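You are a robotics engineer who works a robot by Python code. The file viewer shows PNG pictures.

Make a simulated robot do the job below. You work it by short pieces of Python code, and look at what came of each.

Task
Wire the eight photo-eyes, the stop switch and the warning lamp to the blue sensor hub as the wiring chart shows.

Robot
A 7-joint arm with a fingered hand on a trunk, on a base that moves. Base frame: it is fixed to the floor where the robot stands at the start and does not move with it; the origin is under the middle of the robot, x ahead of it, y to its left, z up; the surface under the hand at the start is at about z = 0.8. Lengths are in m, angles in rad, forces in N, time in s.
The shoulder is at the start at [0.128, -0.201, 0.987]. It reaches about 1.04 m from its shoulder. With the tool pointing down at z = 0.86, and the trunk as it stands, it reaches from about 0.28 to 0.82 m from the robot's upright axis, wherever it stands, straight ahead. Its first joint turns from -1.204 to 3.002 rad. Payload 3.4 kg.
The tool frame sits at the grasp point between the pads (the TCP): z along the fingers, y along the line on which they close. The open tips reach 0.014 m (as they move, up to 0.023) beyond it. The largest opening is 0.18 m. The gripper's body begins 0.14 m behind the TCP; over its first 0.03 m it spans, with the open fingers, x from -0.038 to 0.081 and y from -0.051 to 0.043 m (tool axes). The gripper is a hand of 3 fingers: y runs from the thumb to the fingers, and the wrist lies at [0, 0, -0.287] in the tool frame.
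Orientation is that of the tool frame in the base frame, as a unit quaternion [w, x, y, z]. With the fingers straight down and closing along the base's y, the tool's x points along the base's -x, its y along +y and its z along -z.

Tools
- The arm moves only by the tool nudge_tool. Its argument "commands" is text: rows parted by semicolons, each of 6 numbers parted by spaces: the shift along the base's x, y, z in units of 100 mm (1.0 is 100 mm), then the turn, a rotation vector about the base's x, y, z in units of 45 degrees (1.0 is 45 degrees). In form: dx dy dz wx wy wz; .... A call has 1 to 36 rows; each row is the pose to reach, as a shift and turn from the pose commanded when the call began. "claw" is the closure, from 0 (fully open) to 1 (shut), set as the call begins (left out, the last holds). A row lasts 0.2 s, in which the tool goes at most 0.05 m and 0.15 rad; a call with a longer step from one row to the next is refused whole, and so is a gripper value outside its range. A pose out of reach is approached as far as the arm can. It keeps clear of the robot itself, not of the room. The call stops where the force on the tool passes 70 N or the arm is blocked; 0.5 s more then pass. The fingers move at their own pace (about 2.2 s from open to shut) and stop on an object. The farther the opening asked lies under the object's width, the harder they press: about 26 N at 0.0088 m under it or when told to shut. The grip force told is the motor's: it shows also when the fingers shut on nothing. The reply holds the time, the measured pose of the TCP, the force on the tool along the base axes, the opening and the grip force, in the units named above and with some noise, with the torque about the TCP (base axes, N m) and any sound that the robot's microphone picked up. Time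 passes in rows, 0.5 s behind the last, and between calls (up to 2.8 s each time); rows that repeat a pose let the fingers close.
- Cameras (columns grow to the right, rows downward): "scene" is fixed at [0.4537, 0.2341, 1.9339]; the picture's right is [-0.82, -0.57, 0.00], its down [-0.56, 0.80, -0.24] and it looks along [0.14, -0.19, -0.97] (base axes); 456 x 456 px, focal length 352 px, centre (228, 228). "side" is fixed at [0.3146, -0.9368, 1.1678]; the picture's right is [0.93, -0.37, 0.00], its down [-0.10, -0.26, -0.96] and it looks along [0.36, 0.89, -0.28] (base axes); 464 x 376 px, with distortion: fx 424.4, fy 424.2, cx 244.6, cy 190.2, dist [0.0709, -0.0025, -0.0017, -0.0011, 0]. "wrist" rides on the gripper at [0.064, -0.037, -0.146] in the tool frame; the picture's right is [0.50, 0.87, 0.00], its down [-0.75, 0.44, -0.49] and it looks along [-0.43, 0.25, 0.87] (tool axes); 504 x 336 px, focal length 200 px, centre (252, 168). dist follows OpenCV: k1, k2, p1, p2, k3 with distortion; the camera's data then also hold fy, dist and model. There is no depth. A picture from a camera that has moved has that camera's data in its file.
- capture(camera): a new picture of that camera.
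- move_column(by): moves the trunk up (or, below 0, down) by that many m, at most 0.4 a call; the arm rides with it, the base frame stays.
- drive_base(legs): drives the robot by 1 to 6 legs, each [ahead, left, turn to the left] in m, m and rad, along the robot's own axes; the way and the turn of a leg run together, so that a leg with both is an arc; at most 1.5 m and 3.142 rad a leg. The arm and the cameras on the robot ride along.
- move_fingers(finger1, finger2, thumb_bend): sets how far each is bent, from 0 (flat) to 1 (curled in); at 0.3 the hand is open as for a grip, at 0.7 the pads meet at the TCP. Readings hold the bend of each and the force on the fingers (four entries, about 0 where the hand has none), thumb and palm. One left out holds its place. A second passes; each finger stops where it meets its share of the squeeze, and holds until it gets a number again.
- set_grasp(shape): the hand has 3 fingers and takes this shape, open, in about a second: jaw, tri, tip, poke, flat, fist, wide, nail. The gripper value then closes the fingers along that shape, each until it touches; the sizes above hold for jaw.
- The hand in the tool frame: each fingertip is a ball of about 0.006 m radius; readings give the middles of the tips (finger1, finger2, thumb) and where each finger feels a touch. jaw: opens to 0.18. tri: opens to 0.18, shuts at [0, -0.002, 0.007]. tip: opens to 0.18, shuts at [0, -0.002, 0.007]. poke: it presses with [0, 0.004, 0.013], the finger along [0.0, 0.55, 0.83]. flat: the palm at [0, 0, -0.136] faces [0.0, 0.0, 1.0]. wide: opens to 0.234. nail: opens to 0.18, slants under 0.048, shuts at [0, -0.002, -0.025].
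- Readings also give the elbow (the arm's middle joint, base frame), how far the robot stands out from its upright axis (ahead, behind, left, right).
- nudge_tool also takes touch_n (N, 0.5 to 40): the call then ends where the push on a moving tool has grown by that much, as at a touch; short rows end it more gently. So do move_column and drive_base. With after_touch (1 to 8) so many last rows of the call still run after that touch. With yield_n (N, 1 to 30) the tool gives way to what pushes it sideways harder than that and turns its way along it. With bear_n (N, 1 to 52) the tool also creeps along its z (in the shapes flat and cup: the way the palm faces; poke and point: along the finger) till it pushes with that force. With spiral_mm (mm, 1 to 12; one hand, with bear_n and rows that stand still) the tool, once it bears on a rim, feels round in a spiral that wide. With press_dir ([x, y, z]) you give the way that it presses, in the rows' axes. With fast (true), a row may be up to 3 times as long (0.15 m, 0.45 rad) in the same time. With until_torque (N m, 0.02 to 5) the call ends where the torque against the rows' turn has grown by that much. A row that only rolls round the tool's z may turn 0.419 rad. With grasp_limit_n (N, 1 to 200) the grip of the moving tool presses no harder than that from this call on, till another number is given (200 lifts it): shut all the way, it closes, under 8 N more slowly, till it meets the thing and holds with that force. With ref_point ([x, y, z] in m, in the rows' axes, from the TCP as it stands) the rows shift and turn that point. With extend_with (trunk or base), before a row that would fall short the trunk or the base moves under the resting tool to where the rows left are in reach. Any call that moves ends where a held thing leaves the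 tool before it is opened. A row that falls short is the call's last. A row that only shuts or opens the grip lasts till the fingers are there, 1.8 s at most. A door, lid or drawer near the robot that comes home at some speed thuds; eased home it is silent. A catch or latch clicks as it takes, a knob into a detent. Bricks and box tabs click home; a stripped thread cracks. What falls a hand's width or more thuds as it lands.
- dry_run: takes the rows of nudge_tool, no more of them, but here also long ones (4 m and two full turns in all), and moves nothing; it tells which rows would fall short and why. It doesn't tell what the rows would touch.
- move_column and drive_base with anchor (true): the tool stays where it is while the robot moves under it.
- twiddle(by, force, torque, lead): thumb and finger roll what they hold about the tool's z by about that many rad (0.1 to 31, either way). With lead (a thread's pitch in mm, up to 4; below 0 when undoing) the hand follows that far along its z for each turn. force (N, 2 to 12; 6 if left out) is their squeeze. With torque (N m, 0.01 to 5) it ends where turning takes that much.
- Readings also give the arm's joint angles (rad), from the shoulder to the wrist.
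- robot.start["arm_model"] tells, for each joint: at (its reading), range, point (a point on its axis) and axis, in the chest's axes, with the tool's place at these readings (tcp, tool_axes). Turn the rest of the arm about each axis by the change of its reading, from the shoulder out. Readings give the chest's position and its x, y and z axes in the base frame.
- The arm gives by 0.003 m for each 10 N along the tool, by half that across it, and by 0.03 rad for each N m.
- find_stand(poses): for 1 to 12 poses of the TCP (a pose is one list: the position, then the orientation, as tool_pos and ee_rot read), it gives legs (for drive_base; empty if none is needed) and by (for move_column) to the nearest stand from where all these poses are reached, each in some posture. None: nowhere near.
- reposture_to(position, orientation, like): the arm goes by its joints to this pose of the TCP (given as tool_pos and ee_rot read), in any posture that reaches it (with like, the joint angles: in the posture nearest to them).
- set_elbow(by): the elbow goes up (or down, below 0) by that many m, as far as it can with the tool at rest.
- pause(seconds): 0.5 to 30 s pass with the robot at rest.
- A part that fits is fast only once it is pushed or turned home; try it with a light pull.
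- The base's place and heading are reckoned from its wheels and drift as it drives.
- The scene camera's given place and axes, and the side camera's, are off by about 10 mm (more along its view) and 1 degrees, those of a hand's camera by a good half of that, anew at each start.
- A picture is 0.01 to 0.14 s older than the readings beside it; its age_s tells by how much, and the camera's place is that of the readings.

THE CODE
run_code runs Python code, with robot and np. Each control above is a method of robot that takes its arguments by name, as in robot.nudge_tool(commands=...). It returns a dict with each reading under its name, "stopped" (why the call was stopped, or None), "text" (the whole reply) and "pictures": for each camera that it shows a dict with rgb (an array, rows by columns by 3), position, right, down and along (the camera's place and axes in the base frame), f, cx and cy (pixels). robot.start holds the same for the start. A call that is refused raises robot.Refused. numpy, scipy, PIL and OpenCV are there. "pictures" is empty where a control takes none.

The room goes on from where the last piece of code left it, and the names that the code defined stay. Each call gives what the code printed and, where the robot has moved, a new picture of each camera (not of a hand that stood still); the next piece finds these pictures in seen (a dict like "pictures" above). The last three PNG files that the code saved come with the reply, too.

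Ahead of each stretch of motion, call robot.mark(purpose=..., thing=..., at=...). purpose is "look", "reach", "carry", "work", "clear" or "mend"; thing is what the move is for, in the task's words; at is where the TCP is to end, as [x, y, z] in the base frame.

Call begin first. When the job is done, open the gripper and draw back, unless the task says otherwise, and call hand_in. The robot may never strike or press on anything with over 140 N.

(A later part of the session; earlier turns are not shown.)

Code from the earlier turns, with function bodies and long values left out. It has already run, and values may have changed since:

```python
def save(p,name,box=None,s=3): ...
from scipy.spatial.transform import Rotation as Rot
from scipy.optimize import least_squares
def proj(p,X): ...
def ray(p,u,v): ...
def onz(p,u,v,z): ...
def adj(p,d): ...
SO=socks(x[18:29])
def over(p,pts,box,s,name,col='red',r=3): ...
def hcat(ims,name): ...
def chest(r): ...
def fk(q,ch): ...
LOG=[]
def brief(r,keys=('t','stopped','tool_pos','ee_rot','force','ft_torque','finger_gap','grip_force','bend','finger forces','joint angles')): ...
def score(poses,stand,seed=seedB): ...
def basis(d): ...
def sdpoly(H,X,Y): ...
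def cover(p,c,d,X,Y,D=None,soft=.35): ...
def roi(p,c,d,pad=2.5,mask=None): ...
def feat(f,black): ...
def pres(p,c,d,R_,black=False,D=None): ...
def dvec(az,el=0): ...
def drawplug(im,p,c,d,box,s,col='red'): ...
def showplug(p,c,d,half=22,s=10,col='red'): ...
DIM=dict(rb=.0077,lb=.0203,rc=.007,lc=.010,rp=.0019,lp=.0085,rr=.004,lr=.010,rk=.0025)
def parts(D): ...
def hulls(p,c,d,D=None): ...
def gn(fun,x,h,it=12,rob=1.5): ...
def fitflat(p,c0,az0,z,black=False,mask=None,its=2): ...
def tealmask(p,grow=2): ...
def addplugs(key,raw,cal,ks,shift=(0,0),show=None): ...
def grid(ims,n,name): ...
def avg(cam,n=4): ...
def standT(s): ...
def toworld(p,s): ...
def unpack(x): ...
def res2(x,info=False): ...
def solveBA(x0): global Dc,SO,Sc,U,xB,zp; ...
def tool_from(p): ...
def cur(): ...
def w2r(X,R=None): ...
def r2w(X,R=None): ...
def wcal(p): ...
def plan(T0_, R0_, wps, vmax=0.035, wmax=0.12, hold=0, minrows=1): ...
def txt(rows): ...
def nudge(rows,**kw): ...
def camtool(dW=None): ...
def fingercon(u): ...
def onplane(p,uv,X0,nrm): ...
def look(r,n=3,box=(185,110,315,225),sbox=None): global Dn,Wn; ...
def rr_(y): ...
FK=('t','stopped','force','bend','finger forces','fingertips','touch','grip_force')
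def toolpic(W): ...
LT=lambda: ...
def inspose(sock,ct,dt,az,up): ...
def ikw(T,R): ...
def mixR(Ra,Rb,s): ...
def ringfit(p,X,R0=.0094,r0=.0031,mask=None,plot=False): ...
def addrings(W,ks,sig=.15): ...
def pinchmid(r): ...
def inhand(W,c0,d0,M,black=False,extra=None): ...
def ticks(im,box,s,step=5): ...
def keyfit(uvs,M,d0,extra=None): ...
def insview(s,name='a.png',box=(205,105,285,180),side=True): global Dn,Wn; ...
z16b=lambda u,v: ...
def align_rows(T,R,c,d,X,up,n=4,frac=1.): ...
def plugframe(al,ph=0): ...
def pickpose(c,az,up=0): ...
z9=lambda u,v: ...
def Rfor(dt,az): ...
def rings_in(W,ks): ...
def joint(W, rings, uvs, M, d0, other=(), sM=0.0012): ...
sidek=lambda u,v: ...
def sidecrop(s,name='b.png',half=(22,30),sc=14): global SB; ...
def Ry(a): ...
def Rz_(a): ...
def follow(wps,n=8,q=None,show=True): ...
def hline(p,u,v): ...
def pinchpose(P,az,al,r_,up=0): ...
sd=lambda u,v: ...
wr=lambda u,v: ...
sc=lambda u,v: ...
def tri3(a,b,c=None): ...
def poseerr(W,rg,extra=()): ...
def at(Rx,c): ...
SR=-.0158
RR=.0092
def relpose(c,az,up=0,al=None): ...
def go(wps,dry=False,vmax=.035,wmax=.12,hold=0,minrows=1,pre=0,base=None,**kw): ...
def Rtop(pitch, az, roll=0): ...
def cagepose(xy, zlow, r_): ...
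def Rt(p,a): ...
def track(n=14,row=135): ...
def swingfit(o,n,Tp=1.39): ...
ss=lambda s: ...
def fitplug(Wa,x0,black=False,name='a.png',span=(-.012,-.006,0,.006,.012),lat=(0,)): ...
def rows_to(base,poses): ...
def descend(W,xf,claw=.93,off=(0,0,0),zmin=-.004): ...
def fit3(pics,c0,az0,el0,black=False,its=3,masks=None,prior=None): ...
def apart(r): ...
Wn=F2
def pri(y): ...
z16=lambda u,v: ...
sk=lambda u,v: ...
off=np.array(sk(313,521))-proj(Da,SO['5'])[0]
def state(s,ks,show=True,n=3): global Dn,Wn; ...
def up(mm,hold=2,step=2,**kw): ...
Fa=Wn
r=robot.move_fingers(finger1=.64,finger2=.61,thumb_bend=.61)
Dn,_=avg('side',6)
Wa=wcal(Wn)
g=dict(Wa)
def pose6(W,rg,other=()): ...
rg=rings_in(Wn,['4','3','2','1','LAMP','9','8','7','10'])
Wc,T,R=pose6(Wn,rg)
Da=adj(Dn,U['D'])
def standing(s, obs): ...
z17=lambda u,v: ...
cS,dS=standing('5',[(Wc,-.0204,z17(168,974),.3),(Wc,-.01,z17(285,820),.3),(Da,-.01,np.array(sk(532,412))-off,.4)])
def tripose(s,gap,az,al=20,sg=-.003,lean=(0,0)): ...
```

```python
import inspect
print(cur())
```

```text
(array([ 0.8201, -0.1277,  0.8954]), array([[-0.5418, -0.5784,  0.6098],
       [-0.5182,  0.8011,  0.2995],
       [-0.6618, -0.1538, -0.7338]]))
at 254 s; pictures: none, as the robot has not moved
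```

```python
print(T,R); print({k:np.round(v,4) for k,v in SO.items()})
Tt,Rt=tripose('5',.004,.25,lean=(.02,-.03)); print(Tt)
tips=np.array(LOG[-1]['fingertips'])
for s in np.linspace(0,1,6):
    Ts,Rs=T+(Tt-T)*s,mixR(R,Rt,s); X=Ts+tips@Rs.T-cS; sa=X@dS
    print(round(s,1),np.round((np.linalg.norm(X-np.outer(sa,dS),axis=1)-.0129)*1e3,1),np.round(sa*1e3,1))
follow([(Tt,Rt)]); go([(Tt,Rt)],dry=True,base=(T,R))
```

```text
[ 0.8181 -0.1253  0.8954] [[-0.5418 -0.5763  0.6118]
 [-0.5155  0.8028  0.2997]
 [-0.6639 -0.153  -0.732 ]]
{'A': array([0.8601, 0.4107, 0.8675]), 'B': array([0.8538, 0.3413, 0.8675]), 'C': array([0.8474, 0.2719, 0.8675]), 'D': array([0.8411, 0.2025, 0.8675]), 'STOP': array([0.8347, 0.1331, 0.8675]), 'LAMP': array([ 0.8048, -0.1946,  0.8675]), 'E': array([ 0.7984, -0.264 ,  0.8675]), 'F': array([ 0.7921, -0.3334,  0.8675]), 'G': array([ 0.7857, -0.4027,  0.8675]), 'H': array([ 0.7794, -0.4721,  0.8675]), '1': array([0.8417, 0.0551, 0.8672]), '2': array([0.8377, 0.0115, 0.8672]), '3': array([ 0.8337, -0.0322,  0.8672]), '4': array([ 0.8297, -0.0759,  0.8672]), '5': array([ 0.8257, -0.1196,  0.8672]), '6': array([0.7941, 0.0595, 0.8672]), '7': array([0.7901, 0.0158, 0.8672]), '8': array([ 0.7862, -0.0279,  0.8672]), '9': array([ 0.7822, -0.0715,  0.8672]), '10': array([ 0.7782, -0.1152,  0.8672])}
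[ 0.824  -0.121   0.9023]
0.0 [ 5.1  8.3 12. ] [17.1 -9.5 -3.2]
0.2 [ 5.3  9.6 11.7] [15.1 -9.  -4.3]
0.4 [ 5.4 10.8 11.4] [13.  -8.4 -5.5]
0.6 [ 5.4 12.  11.3] [10.7 -7.8 -6.6]
0.8 [ 5.4 13.1 11.2] [ 8.3 -7.2 -7.7]
1.0 [ 5.3 14.1 11.3] [ 5.8 -6.6 -8.8]
[ 0.824 -0.121  0.902] [ 1.57  0.55 -1.67  1.51 -1.84  1.19  1.83] e 0.000 worst 0.68 elbow [ 0.56 -0.45  1.23]
6 every row is in reach
at 258 s; pictures: scene, wrist, side
```

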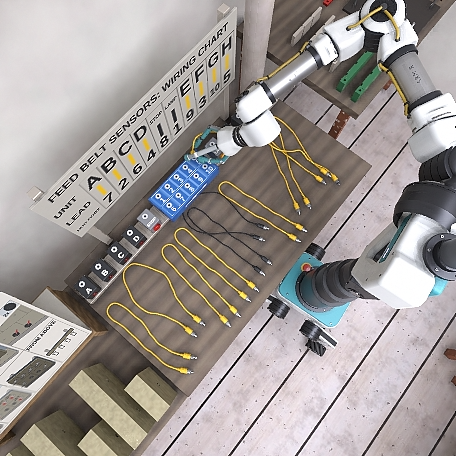

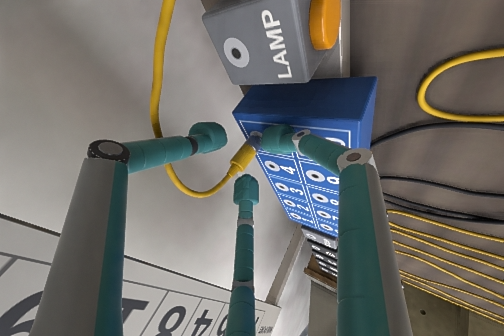

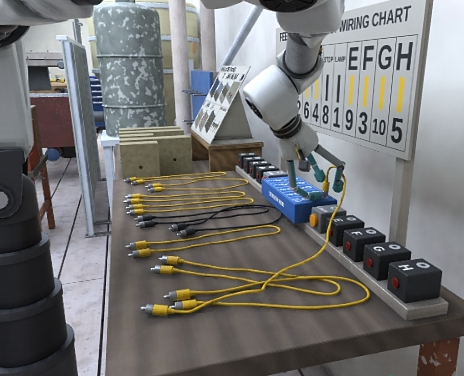

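```python
T,R=state('5',['4','9','8','3','LAMP'],show=False); print(T,r2w(*cur())[0])
robot.mark(purpose='reach',thing='yellow plug standing in hub port 5',at=list(map(float,w2r(Tt))))
r=go([(Tt,Rt)],base=(T,R),wmax=.1,claw=.86); brief(r); print(r['fingertips'])
Wn,_=avg('wrist',4); rg=rings_in(Wn,['3','4','8','9','10','LAMP','2','7']); Wc,T,R=pose6(Wn,rg); print(T-Tt)
hcat([showplug(Wc,cS,dS,45,9)],'a.png')
```

```text
ring 4 [ 2.1 -0.8  0. ] 1.27
ring 9 [ 2.3 -0.9  0. ] 1.0
ring 8 [ 2.  -1.1  0. ] 1.3
ring 3 [ 1.8 -1.1  0. ] 1.12
ring LAMP [ 2.9 -0.6  0. ] 0.85
pose err mm [-2.4  0.7 -0.1] res [-0.9  0.2 -0.4  0.6 -1.2  0.5 -1.3  0.4  2.1 -1.  -0.9  0.3 -0. ]
tip rel socket mm [-0.2  0.1 -3.2] lean [0.7 1.1]
[ 0.8183 -0.1251  0.8953] [ 0.8206 -0.1258  0.8954]
rows 6 miss mm [ 1.4 -0.1  0.9] deg [-0.3  0.1  0.1]
t=263.0; stopped=None; tool_pos=[0.8248, -0.123, 0.9032]; ee_rot=[0.17, -0.372, 0.912, -0.026]; force=[-0.8, -0.5, -0.2]; ft_torque=[0.03, -0.03, -0.01]; finger_gap=0.0262; grip_force=0.0; bend=[0.65, 0.65, 0.64]; finger forces=[0.0, 0.1, 0.0, 0.1, 0.0, 0.1]; joint angles=[1.817, 0.471, -2.042, 1.517, -1.628, 0.97, 1.888]
[[0.0157, 0.0102, 0.0068], [-0.0157, 0.0086, 0.0072], [0.0007, -0.0182, 0.0071]]
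ring 3 [3.4 0.2 0. ] 1.37
ring 4 [3.6 0.2 0. ] 0.89
ring 8 [3.3 0.2 0. ] 1.1
ring 9 [3.4 0.1 0. ] 0.8
ring LAMP [ 4.2 -0.3  0. ] 0.82
ring 2 [3.2 0.2 0. ] 0.79
ring 7 [3.  0.3 0. ] 1.25
pose6 mm [-3.6  0.2 -0.7] deg [ 0.11 -0.09 -0.24] rms 0.22
[-0.0008  0.0003 -0.    ]
at 263 s; pictures: scene, wrist, side, a.png
```

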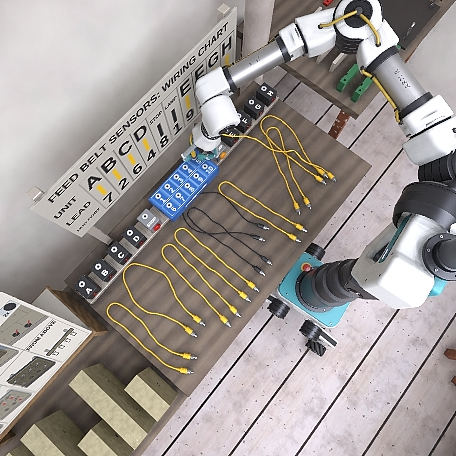

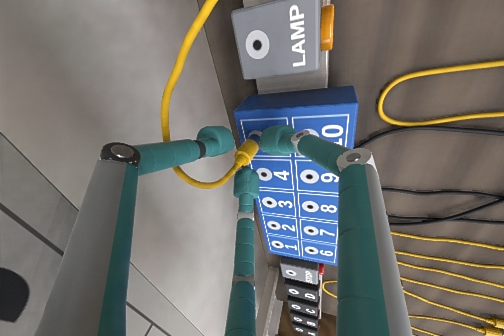

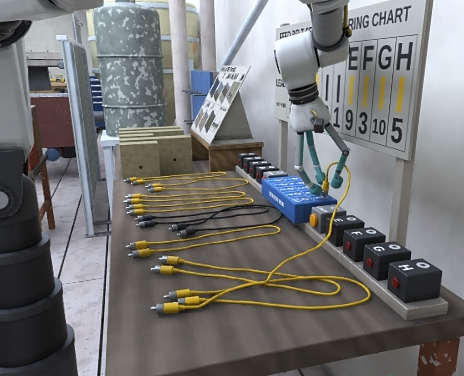

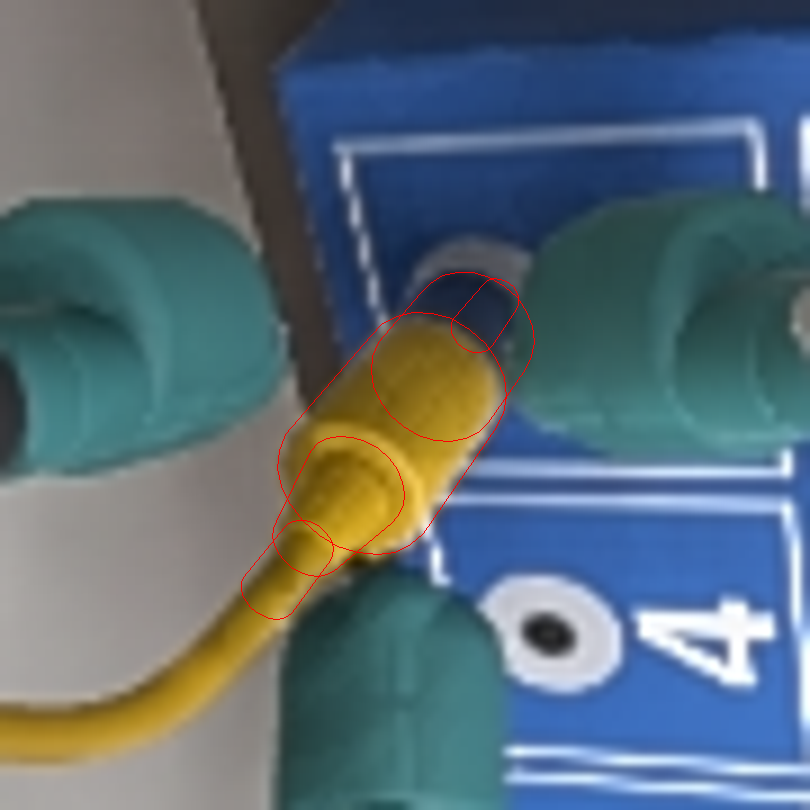

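```python
robot.mark(purpose='work',thing='yellow plug in hub port 5',at=list(map(float,w2r(Tt-[0,0,.005]))))
r=nudge(np.zeros((5,6)),claw=1,grasp_limit_n=26); print(r['text'])
Wn,_=avg('wrist',4); rg=rings_in(Wn,['3','4','8','9','10','LAMP','2','7']); Wc,T,R=pose6(Wn,rg); print(T-Tt)
hcat([showplug(Wc,cS,dS,45,9)],'a.png')
```

```text
t: 265.0
tool_pos: [0.8234, -0.1229, 0.9015]
ee_rot: [0.169, -0.373, 0.912, -0.024]
force: [-2.8, -0.1, 0.3]
mean force: [-0.77, -0.18, 0.1]
ft_torque: [0.05, 0.14, -0.02]
finger_gap: 0.0138
grip_force: 26.3
shape: jaw
bend: [0.7, 0.67, 0.67]
finger forces: [18.5, 19.2, 0.0, 0.0, 18.7, 0.1]
fingertips: [[0.0054, 0.0035, 0.0063], [-0.0104, 0.0083, 0.007], [0.0004, -0.0096, 0.005]]
touch: [[0.0044, 0.0034, 0.0089], [-0.009, 0.0046, 0.0055], [-0.0017, -0.0074, 0.0045]]
joint angles: [1.815, 0.471, -2.042, 1.517, -1.627, 0.97, 1.885]
elbow: [0.5627, -0.4284, 1.3066]
joints allow a turn about the tool's z of: [1.047, -4.887]
trunk travel left (down, up): [-0.356, 0.187]
robot x, y, heading: [0.1807, -0.0799, -0.003]
stands out: [0.671, 0.285, 0.268, 0.439]
chest position: [0.1967, -0.0848, 1.2474]
chest axes: [[0.9993, 0.0013, -0.0369], [-0.0012, 1.0, 0.0033], [0.0369, -0.0033, 0.9993]]
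ring 3 [2.3 0.8 0. ] 1.17
ring 8 [2. 1. 0.] 0.99
ring 9 [2.2 0.7 0. ] 0.89
ring 10 [2.3 0.6 0. ] 1.08
ring LAMP [ 2.8 -0.   0. ] 0.9
ring 2 [2.1 1.  0. ] 1.59
ring 7 [1.8 1.2 0. ] 1.46
pose6 mm [-2.2 -0.  -1.1] deg [ 0.13 -0.19 -0.19] rms 0.28
[-0.0015  0.     -0.0009]
at 265 s; pictures: scene, wrist, side, a.png
```

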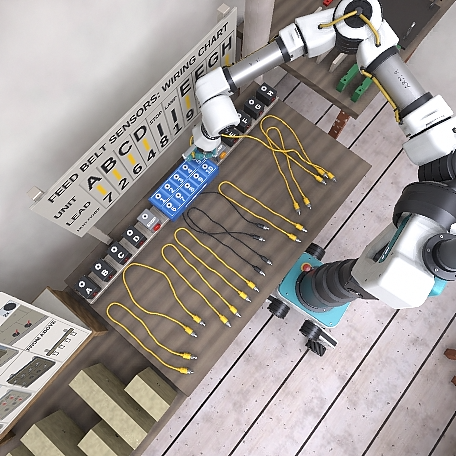

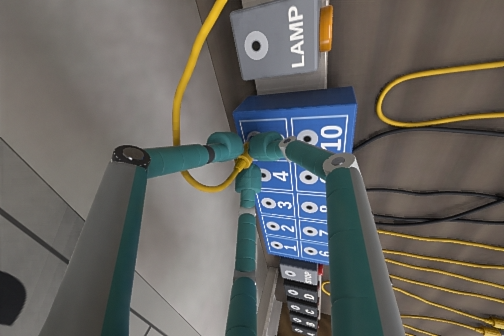

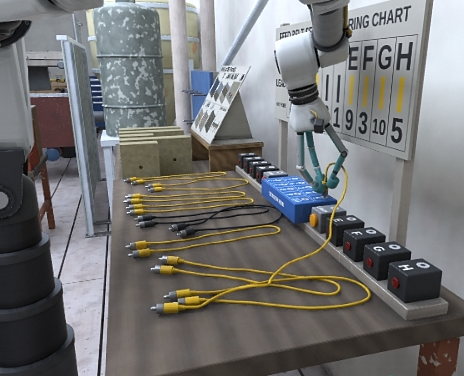

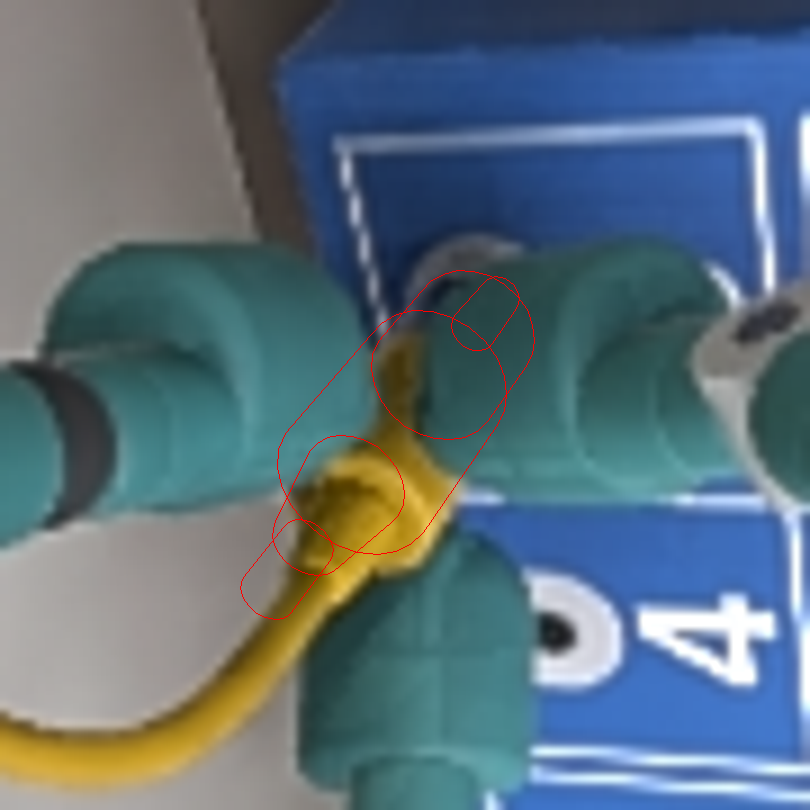

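```python
r=nudge(np.zeros((10,6)),bear_n=18,press_dir=[0,0,-1]); print(r['text'])
Wn,_=avg('wrist',4); rg=rings_in(Wn,['3','4','8','9','10','LAMP','2','7']); Wc,T,R=pose6(Wn,rg); print(T-Tt)
hcat([showplug(Wc,SO['5']+[0,0,.0215],np.array([0,0,-1.]),45,9)],'a.png')
```

```text
t: 267.2
tool_pos: [0.8238, -0.1225, 0.897]
ee_rot: [0.171, -0.372, 0.912, -0.025]
force: [-6.7, -2.4, 17.6]
mean force: [-6.01, -1.86, 14.24]
ft_torque: [0.0, 0.13, 0.0]
finger_gap: 0.0158
grip_force: 26.0
shape: jaw
bend: [0.71, 0.67, 0.67]
finger forces: [26.7, 26.3, 0.0, 0.1, 25.2, 0.0]
fingertips: [[0.0035, 0.0033, 0.0039], [-0.0116, 0.0069, 0.0071], [0.0002, -0.0097, 0.0041]]
touch: [[0.0013, 0.0033, 0.0095], [-0.0107, 0.0055, 0.0058], [-0.0023, -0.0066, 0.0041]]
joint angles: [1.803, 0.468, -2.042, 1.506, -1.635, 0.962, 1.885]
elbow: [0.5636, -0.4275, 1.3025]
joints allow a turn about the tool's z of: [1.047, -4.887]
trunk travel left (down, up): [-0.356, 0.187]
robot x, y, heading: [0.1806, -0.08, -0.003]
stands out: [0.67, 0.286, 0.268, 0.439]
chest position: [0.1923, -0.086, 1.2493]
chest axes: [[0.9994, 0.0013, -0.0334], [-0.0012, 1.0, 0.0037], [0.0334, -0.0037, 0.9994]]
ring 3 [ 1.6 -1.3  0. ] 1.4
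ring 8 [ 1.7 -1.4  0. ] 1.04
ring 9 [ 2.  -1.1  0. ] 1.23
ring 10 [ 2.2 -0.8  0. ] 1.12
ring LAMP [ 2.5 -0.7  0. ] 0.88
ring 2 [ 1.3 -1.6  0. ] 1.64
ring 7 [ 1.5 -1.7  0. ] 1.29
pose6 mm [-2.3  0.5  0.3] deg [ 0.2  -0.08 -0.21] rms 0.23
[-0.0024  0.0006 -0.0041]
at 267 s; pictures: scene, wrist, side, a.png
```

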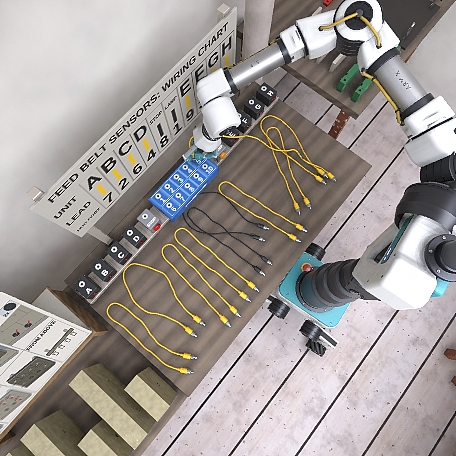

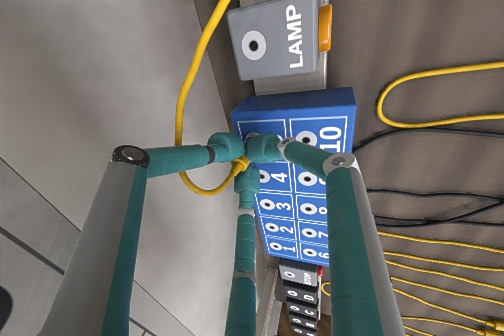

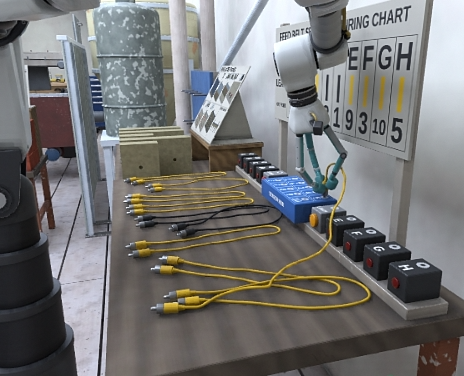

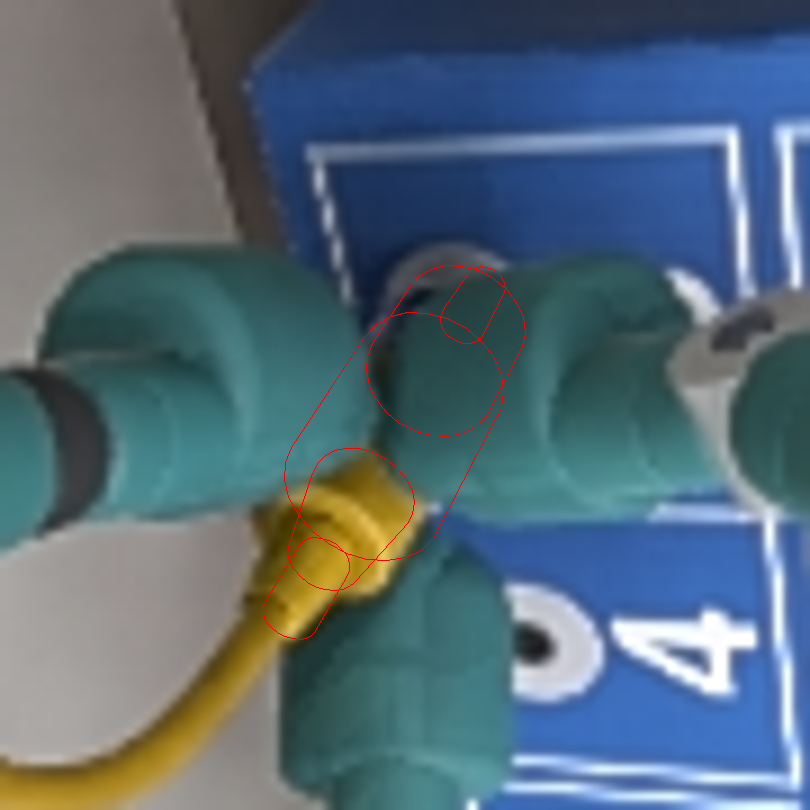

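```python
Dn,_=avg('side',6)
im1=sidecrop('5',None,half=(26,30),sc=14)
Da=adj(Dn,U['D']); Da['rgb']=(255*(Dn['rgb']/255.)**.7).astype(np.uint8)
im2=showplug(Da,SO['5']+[0,0,.0215],np.array([0,0,-1.]),28,14)
hcat([im1,im2],'b.png')
save(Wn,'a.png',(215,115,290,190),14)
tt=np.array(r['touch']); print([np.round((T+R@t-SO['5'])*1e3,1) for t in tt]); print([np.round((T+R@np.array(t)-SO['5'])*1e3,1) for t in r['fingertips']])
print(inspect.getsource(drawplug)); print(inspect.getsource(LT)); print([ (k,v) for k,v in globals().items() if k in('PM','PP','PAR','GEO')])
```

```text
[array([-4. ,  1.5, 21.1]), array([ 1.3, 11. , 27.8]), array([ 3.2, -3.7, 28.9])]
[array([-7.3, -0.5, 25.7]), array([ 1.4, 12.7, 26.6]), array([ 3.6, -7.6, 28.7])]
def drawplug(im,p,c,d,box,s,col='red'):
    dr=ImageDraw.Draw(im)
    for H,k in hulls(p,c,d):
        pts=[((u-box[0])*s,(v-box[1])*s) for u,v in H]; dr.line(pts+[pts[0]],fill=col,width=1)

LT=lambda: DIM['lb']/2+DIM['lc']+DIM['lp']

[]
at 267 s; pictures: b.png, a.png
```

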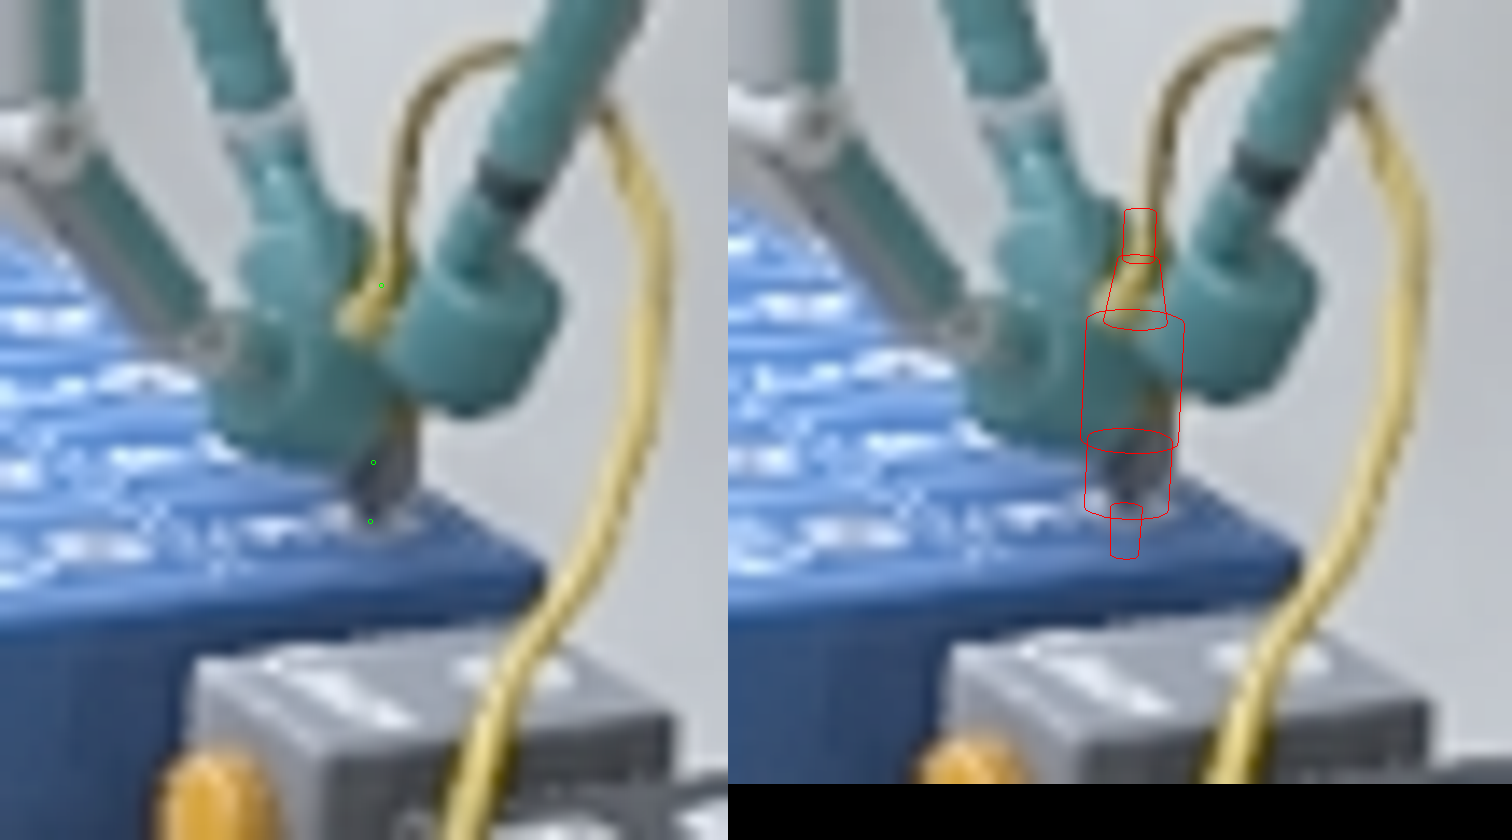

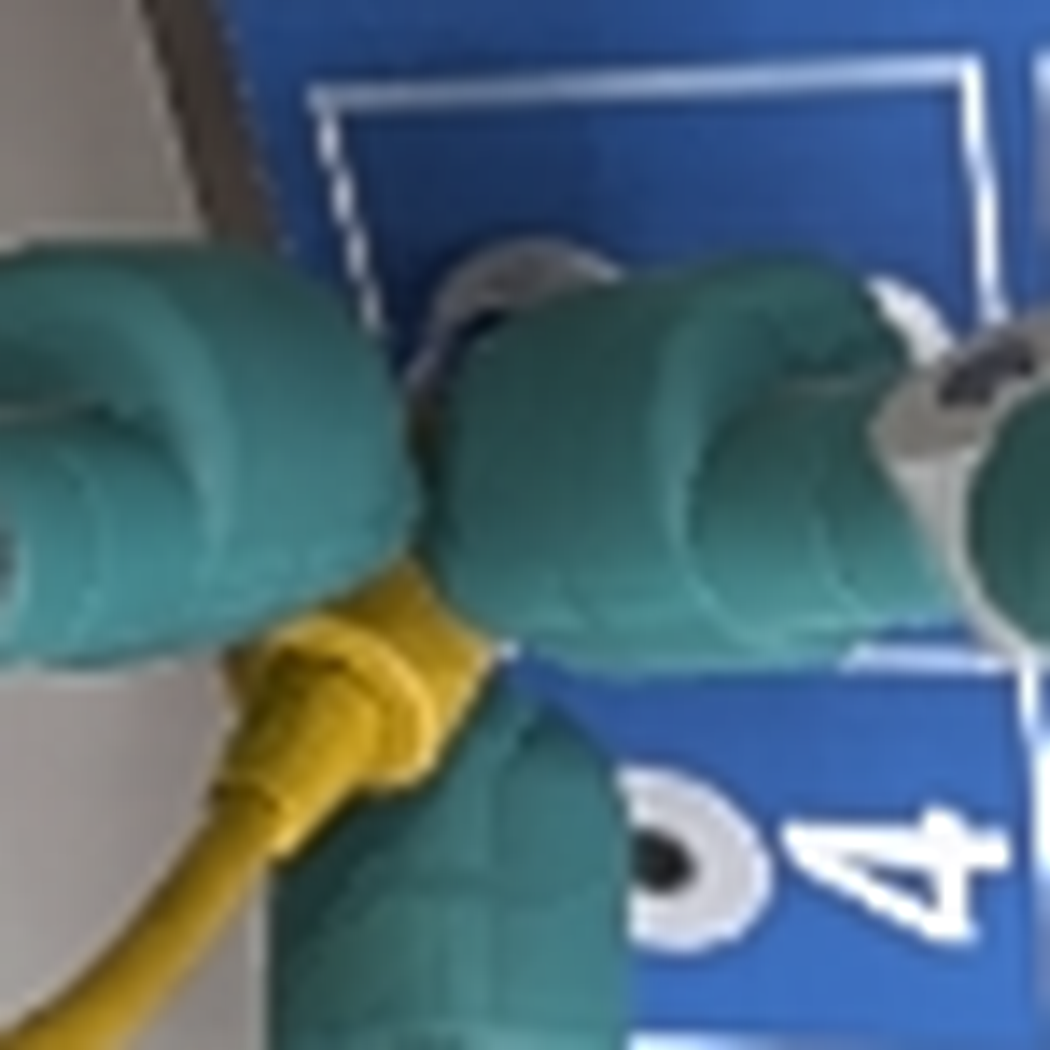

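```python
def circ(P):
    a,b,c=P; n=np.cross(b-a,c-a); return a+(np.cross(n,b-a)*np.sum((c-a)**2)+np.cross(c-a,n)*np.sum((b-a)**2))/(2*n@n)
def tstate(r,s,ks,show=True):
    global Wn,Wc,T,R
    Wn,_=avg('wrist',4); rg=rings_in(Wn,ks); Wc,T,R=pose6(Wn,rg)
    print('t',r['t'],r['stopped'],'F',r['force'],'mean',r.get('mean force'),'M',r['ft_torque'],'fingers',r['finger forces'],[l for l in r['text'].split('\n') if 'sound' in l or 'heard' in l])
    print('T-socket',np.round((T-SO[s])*1e3,1))
    if r.get('touch') and all(t is not None for t in r['touch']):
        P=np.array([T+R@np.array(t)-SO[s] for t in r['touch']]); Q=P.copy(); Q[:,2]=0; c=circ(Q); print('touch centre',np.round(c[:2]*1e3,1),'rad %.1f'%(1e3*np.linalg.norm(Q[0]-c)),'heights',np.round(P[:,2]*1e3,1))
    if show:
        global Dn
        Dn,_=avg('side',5); Da=adj(Dn,U['D']); Da['rgb']=(255*(Dn['rgb']/255.)**.7).astype(np.uint8)
        c0,d0=SO[s]+[0,0,.0215],np.array([0,0,-1.]); hcat([showplug(Wc,c0,d0,40,10),showplug(Da,c0,d0,25,16)],'a.png')
rows=np.zeros((7,6)); rows[:,:2]=np.outer([.25,.5,.75,1,1,1,1],[-.004,-.003])
r=nudge(rows); tstate(r,'5',['3','4','8','9','10','LAMP','2','7'])
```

```text
ring 10 [ 2.9 -0.2  0. ] 0.78
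ring LAMP [ 3.3 -0.7  0. ] 0.85
ring 2 [ 2.9 -0.   0. ] 0.91
pose6 mm [-2.8  0.6 -0.9] deg [ 0.16 -0.02 -0.09] rms 0.13
t 268.4 stopped in row 4: the held thing left the tool; the commanded pose is now the measured one F [0.5, -0.1, 0.2] mean None M [0.0, 0.03, -0.03] fingers [0.0, 0.0, 0.1, 0.1, 0.1, 0.0] []
T-socket [-4.7 -3.4 23.1]
at 270 s; pictures: scene, wrist, side, a.png
```

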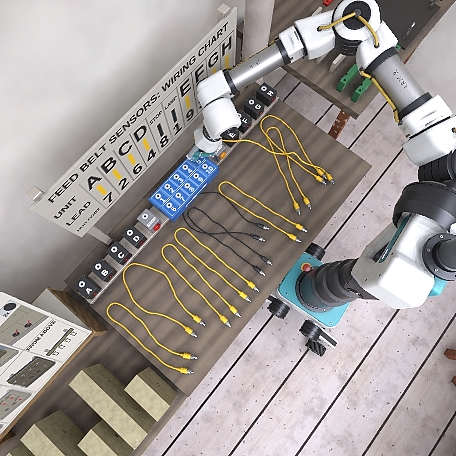

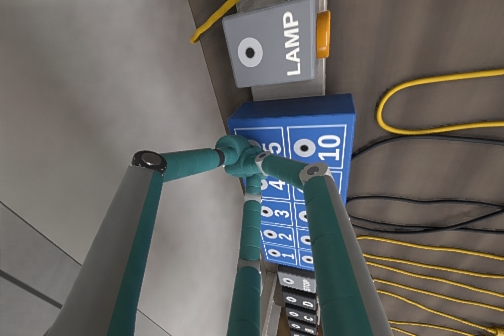

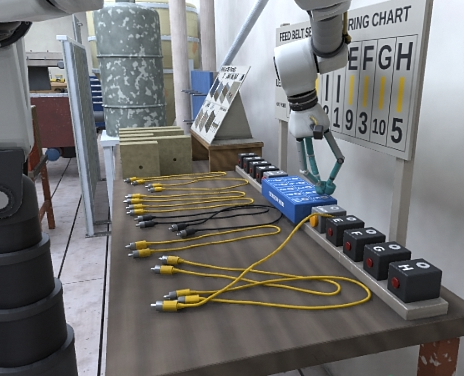

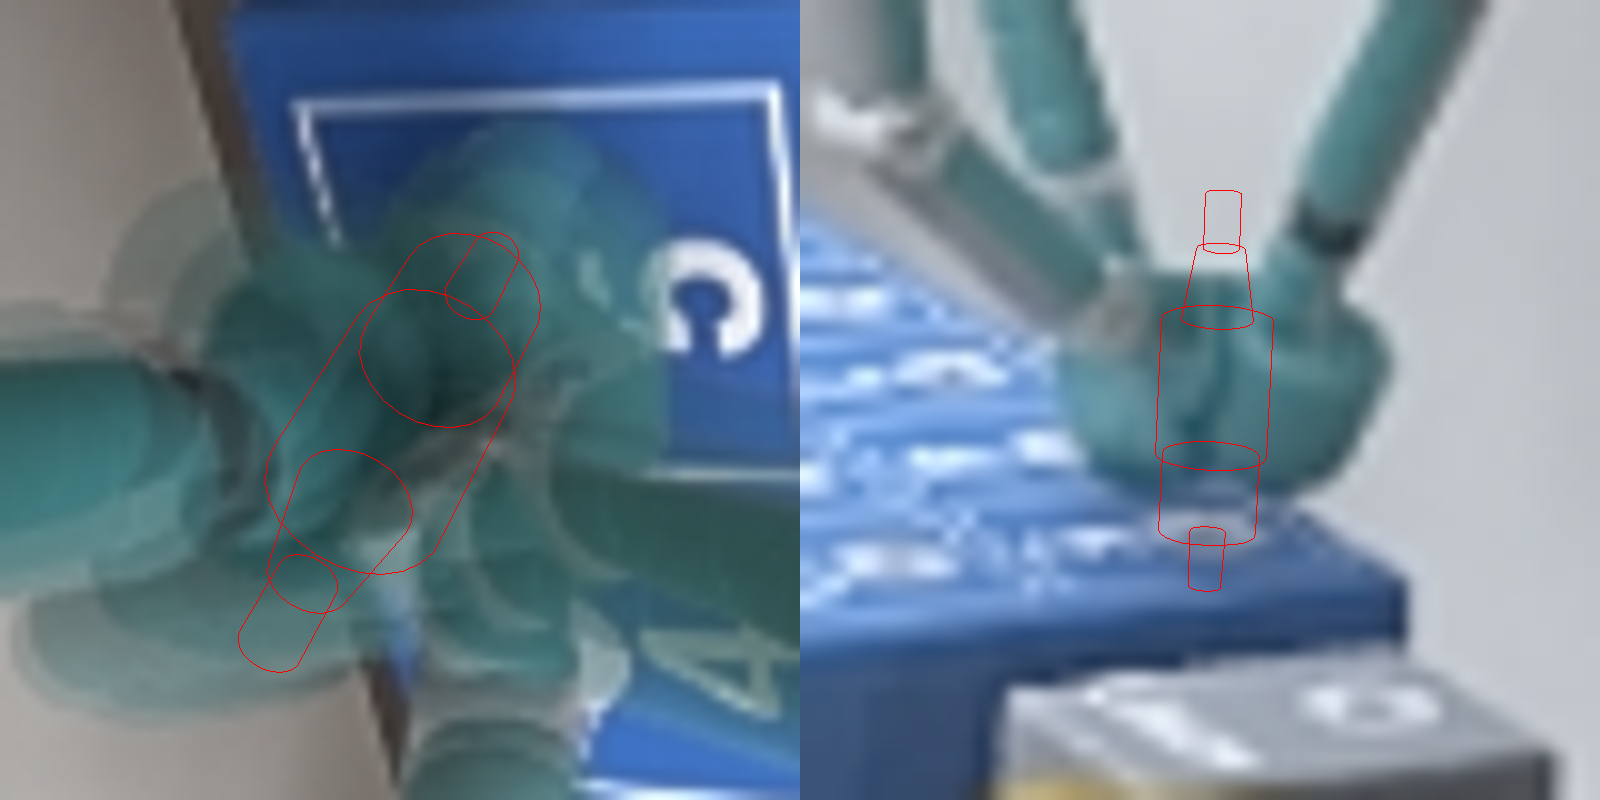

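```python
Wn,_=avg('wrist',4); Dn,_=avg('side',5); Sn,_=avg('scene',6)
save(Wn,'a.png',None,2.6); save(Dn,'b.png',(130,150,464,376),4); save(Sn,'c.png',(170,60,370,260),6)
r0,r1=LOG[-3],LOG[-2]
ch=chest(r0); print('cmd shift in bear call',np.round((fk(np.array(r1['joint angles']),ch)[0]-fk(np.array(r0['joint angles']),ch)[0])*1e3,1))
print(LOG[-1]['text']); print(DIM,RR,SR)
```

```text
cmd shift in bear call [ 2.9 -0.2 -5.8]
t: 268.4
tool_pos: [0.8221, -0.1265, 0.8913]
ee_rot: [0.17, -0.373, 0.912, -0.025]
force: [0.5, -0.1, 0.2]
ft_torque: [0.0, 0.03, -0.03]
finger_gap: 0.0
grip_force: 23.4
shape: jaw
bend: [0.82, 0.78, 0.75]
finger forces: [0.0, 0.0, 0.1, 0.1, 0.1, 0.0]
fingertips: [[-0.0294, -0.0147, -0.0094], [0.0216, -0.0025, -0.0037], [0.0, 0.0072, 0.0021]]
joint angles: [1.801, 0.475, -2.047, 1.52, -1.649, 0.956, 1.897]
elbow: [0.5641, -0.4304, 1.3067]
joints allow a turn about the tool's z of: [1.047, -4.887]
trunk travel left (down, up): [-0.355, 0.187]
robot x, y, heading: [0.1808, -0.0799, -0.003]
stands out: [0.674, 0.285, 0.268, 0.44]
chest position: [0.1976, -0.0846, 1.2491]
chest axes: [[0.9993, 0.0014, -0.037], [-0.0013, 1.0, 0.0033], [0.037, -0.0032, 0.9993]]
stopped in row 4: the held thing left the tool; the commanded pose is now the measured one
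{'rb': 0.0078, 'lb': 0.02, 'rc': 0.0068, 'lc': 0.0115, 'rp': 0.0025, 'lp': 0.0082, 'rr': 0.0042, 'lr': 0.0104, 'rk': 0.0025} 0.0092 -0.0158
at 274 s; pictures: a.png, b.png, c.png
```

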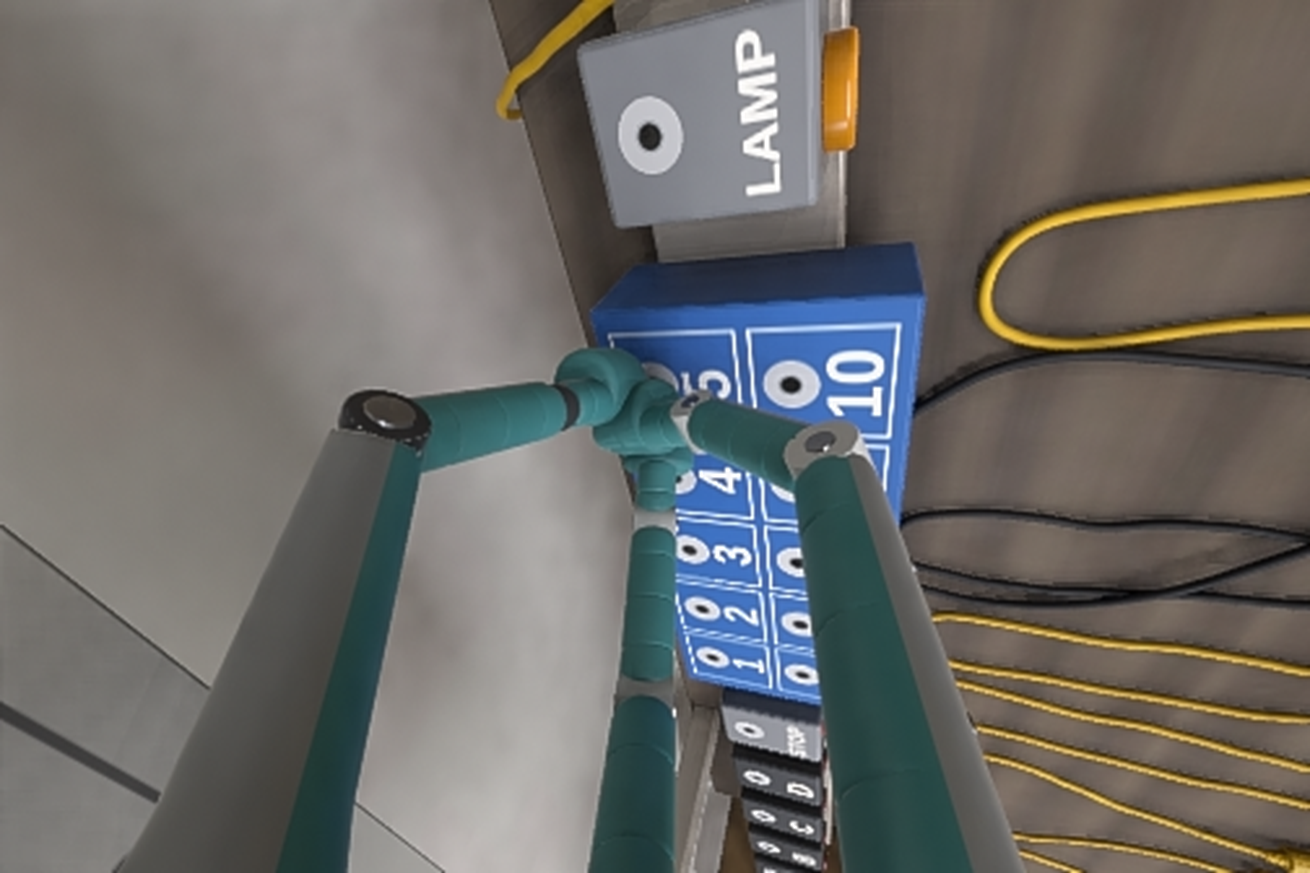

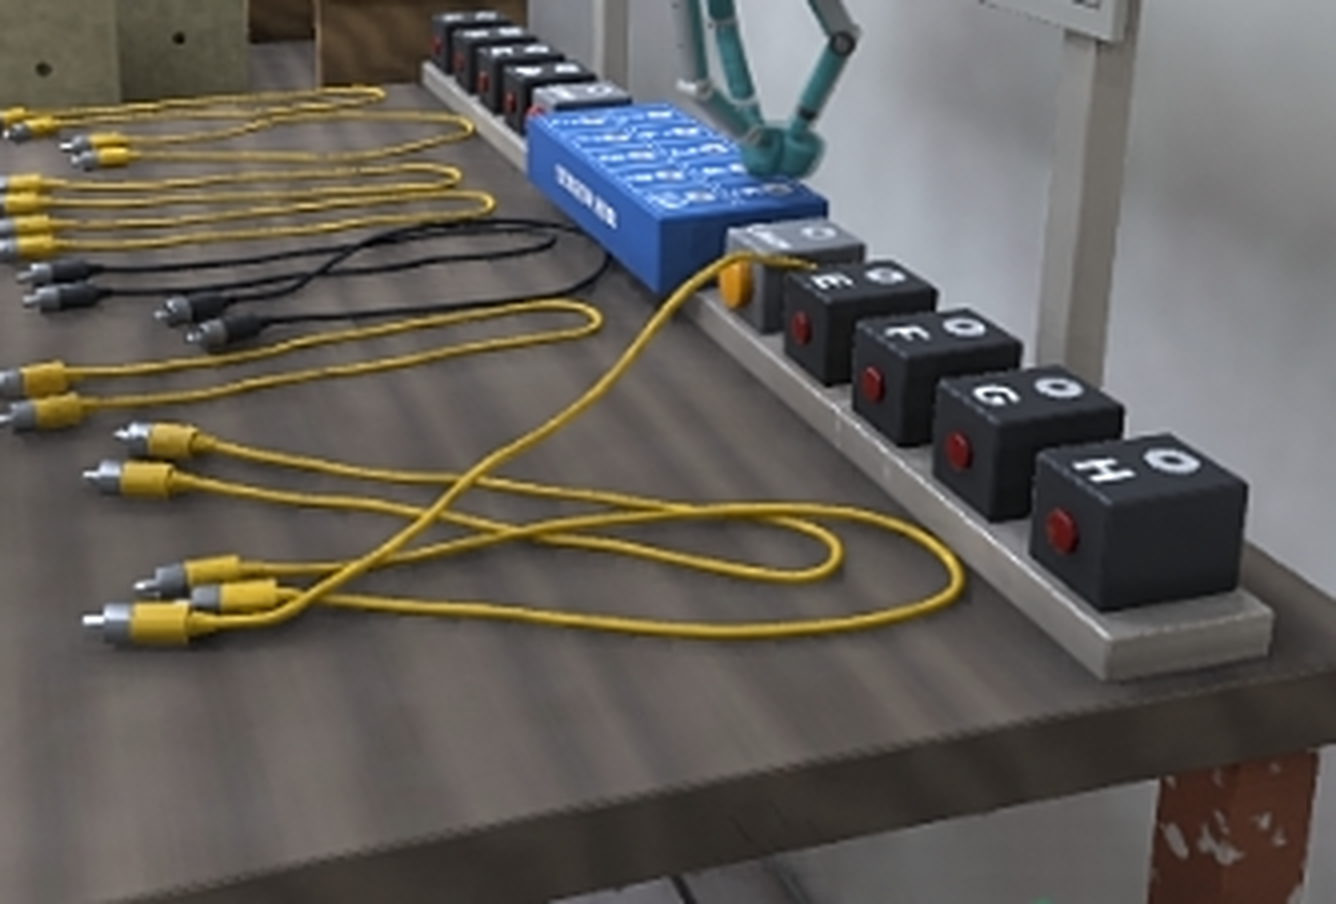

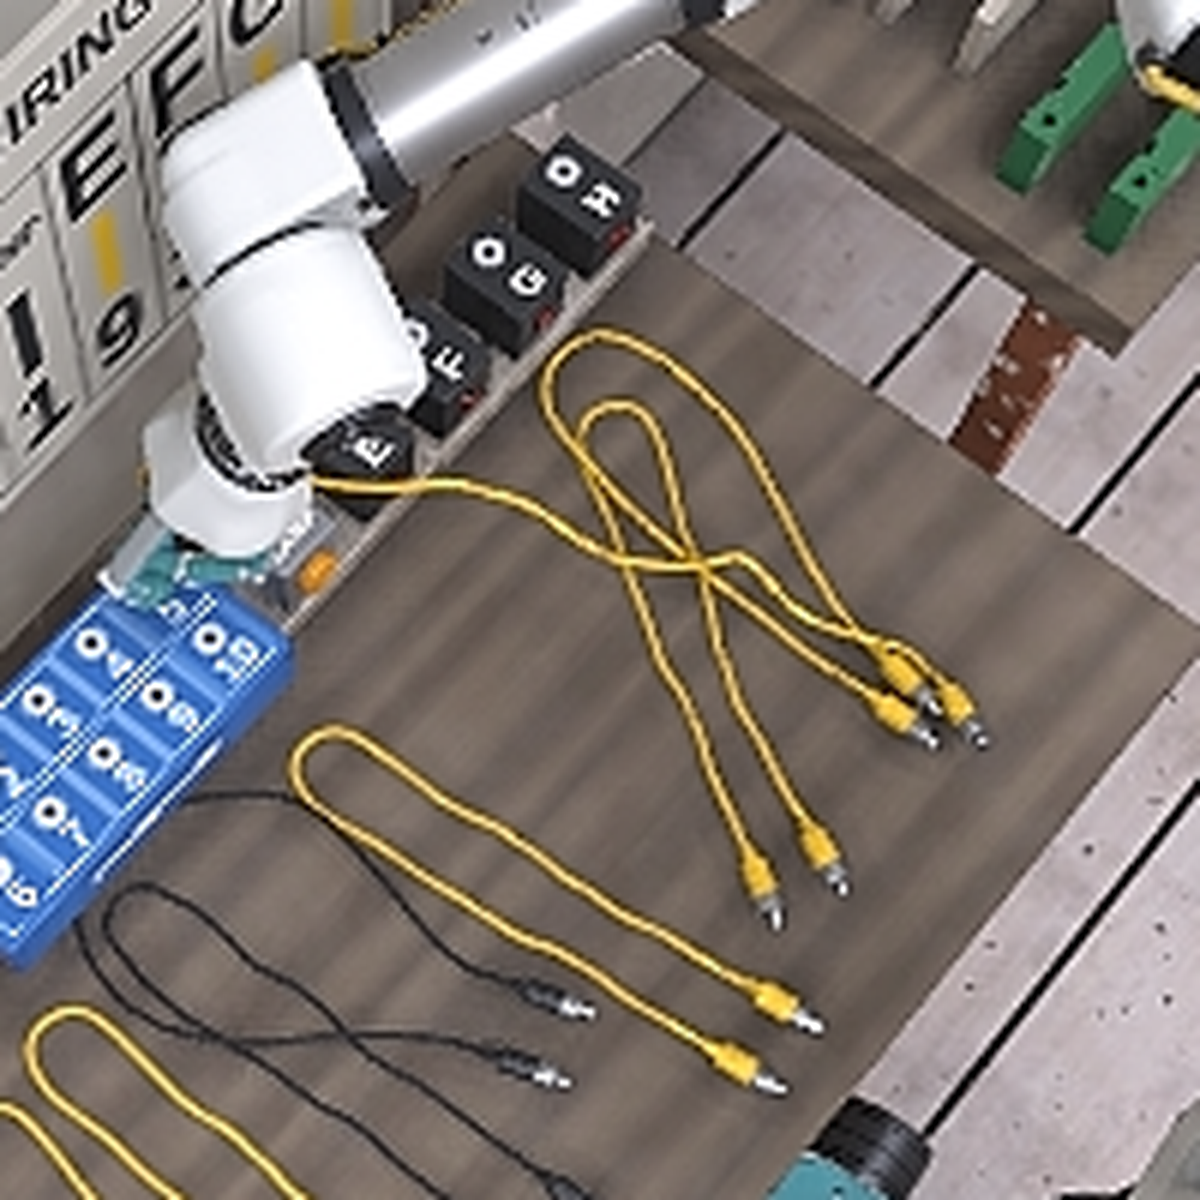

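```python
Wc,T,R=pose6(Wn,rings_in(Wn,['10','LAMP','2','3','1']))
Wr1=Wc
Da=adj(Dn,U['D'])
def tri2(obs):
    A=np.zeros((3,3)); b=np.zeros(3)
    for p,(u,v) in obs:
        d=ray(p,u,v); d=d[1] if isinstance(d,tuple) else d; d=d/np.linalg.norm(d); M=np.eye(3)-np.outer(d,d); A+=M; b+=M@p['position']
    X=np.linalg.solve(A,b); return X,[np.round(proj(p,X)[0]-uv,1) for p,uv in obs]
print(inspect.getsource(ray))
for nm,w,s in [('thumb knuckle',(385/2.6,410/2.6),(130+842/4,150+43/4)),('thumb dist',(570/2.6,405/2.6),(130+802/4,150+113/4)),('f1 dist',(690/2.6,405/2.6),(130+757/4,150+128/4)),('f1 knuckle',(820/2.6,440/2.6),(130+690/4,150+88/4))]:
    X,e=tri2([(Wc,np.array(w)),(Da,np.array(s))]); x=R.T@(X-T); print(nm,np.round(x*1e3,1),'r %.1f'%(np.hypot(*x[:2])*1e3),e)
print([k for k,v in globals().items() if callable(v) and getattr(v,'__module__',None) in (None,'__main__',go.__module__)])
# back edge of the bench, and cable rays
for uv in [(488/2.6,0),(590/2.6,350/2.6)]: print('edge',onz(Wc,*uv,.801))
for uv in [(600,0),(560,38),(520,75),(503,100),(510,114)]:
    print(uv,[np.round(onz(Wc,uv[0]/2.6,uv[1]/2.6,z),3) for z in(.80,.82,.84)])
```

```text
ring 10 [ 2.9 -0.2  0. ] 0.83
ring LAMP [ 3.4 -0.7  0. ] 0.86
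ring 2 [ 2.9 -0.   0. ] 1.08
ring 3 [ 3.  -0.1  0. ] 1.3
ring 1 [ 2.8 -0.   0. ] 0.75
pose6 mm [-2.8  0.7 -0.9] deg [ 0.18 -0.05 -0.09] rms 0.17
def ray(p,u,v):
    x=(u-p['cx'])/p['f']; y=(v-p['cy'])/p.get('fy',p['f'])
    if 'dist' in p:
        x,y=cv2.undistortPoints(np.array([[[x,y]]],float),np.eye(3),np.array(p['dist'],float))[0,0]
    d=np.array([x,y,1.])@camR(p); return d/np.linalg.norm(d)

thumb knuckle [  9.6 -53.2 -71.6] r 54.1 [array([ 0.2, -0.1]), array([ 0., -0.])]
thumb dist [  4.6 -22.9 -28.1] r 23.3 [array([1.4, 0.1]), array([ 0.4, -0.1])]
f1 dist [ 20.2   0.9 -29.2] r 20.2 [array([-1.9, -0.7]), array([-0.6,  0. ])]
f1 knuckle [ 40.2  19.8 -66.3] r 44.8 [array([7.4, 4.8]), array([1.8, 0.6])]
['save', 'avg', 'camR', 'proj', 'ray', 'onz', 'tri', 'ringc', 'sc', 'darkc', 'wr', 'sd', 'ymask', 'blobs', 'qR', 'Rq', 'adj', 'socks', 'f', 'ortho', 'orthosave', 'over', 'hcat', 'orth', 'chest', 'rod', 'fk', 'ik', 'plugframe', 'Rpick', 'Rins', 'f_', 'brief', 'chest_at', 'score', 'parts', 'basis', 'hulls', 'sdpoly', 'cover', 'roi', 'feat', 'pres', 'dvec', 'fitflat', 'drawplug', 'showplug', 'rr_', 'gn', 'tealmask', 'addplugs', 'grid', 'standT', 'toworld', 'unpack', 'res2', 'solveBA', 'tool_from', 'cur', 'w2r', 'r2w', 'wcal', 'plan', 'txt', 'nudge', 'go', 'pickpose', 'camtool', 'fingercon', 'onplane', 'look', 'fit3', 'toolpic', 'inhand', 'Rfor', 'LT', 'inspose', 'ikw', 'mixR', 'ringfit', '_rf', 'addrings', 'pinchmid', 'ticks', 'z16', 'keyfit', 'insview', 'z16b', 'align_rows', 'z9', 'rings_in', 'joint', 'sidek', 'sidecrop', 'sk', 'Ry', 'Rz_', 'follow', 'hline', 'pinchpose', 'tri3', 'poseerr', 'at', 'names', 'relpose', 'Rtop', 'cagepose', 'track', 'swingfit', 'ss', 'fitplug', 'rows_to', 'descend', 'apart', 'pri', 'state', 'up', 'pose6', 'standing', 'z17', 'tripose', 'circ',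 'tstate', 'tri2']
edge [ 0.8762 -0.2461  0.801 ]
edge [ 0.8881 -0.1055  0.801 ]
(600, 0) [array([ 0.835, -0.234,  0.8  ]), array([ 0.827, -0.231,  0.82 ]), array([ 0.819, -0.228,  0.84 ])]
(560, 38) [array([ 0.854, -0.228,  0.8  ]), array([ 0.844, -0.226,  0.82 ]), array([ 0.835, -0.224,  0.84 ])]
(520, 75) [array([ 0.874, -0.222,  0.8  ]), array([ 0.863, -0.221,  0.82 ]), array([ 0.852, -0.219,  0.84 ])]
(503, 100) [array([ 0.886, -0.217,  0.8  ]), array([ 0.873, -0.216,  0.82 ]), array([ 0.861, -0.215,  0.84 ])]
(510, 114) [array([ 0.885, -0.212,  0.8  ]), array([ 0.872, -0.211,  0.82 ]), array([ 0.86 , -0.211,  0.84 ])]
at 274 s; pictures: none, as the robot has not moved
```

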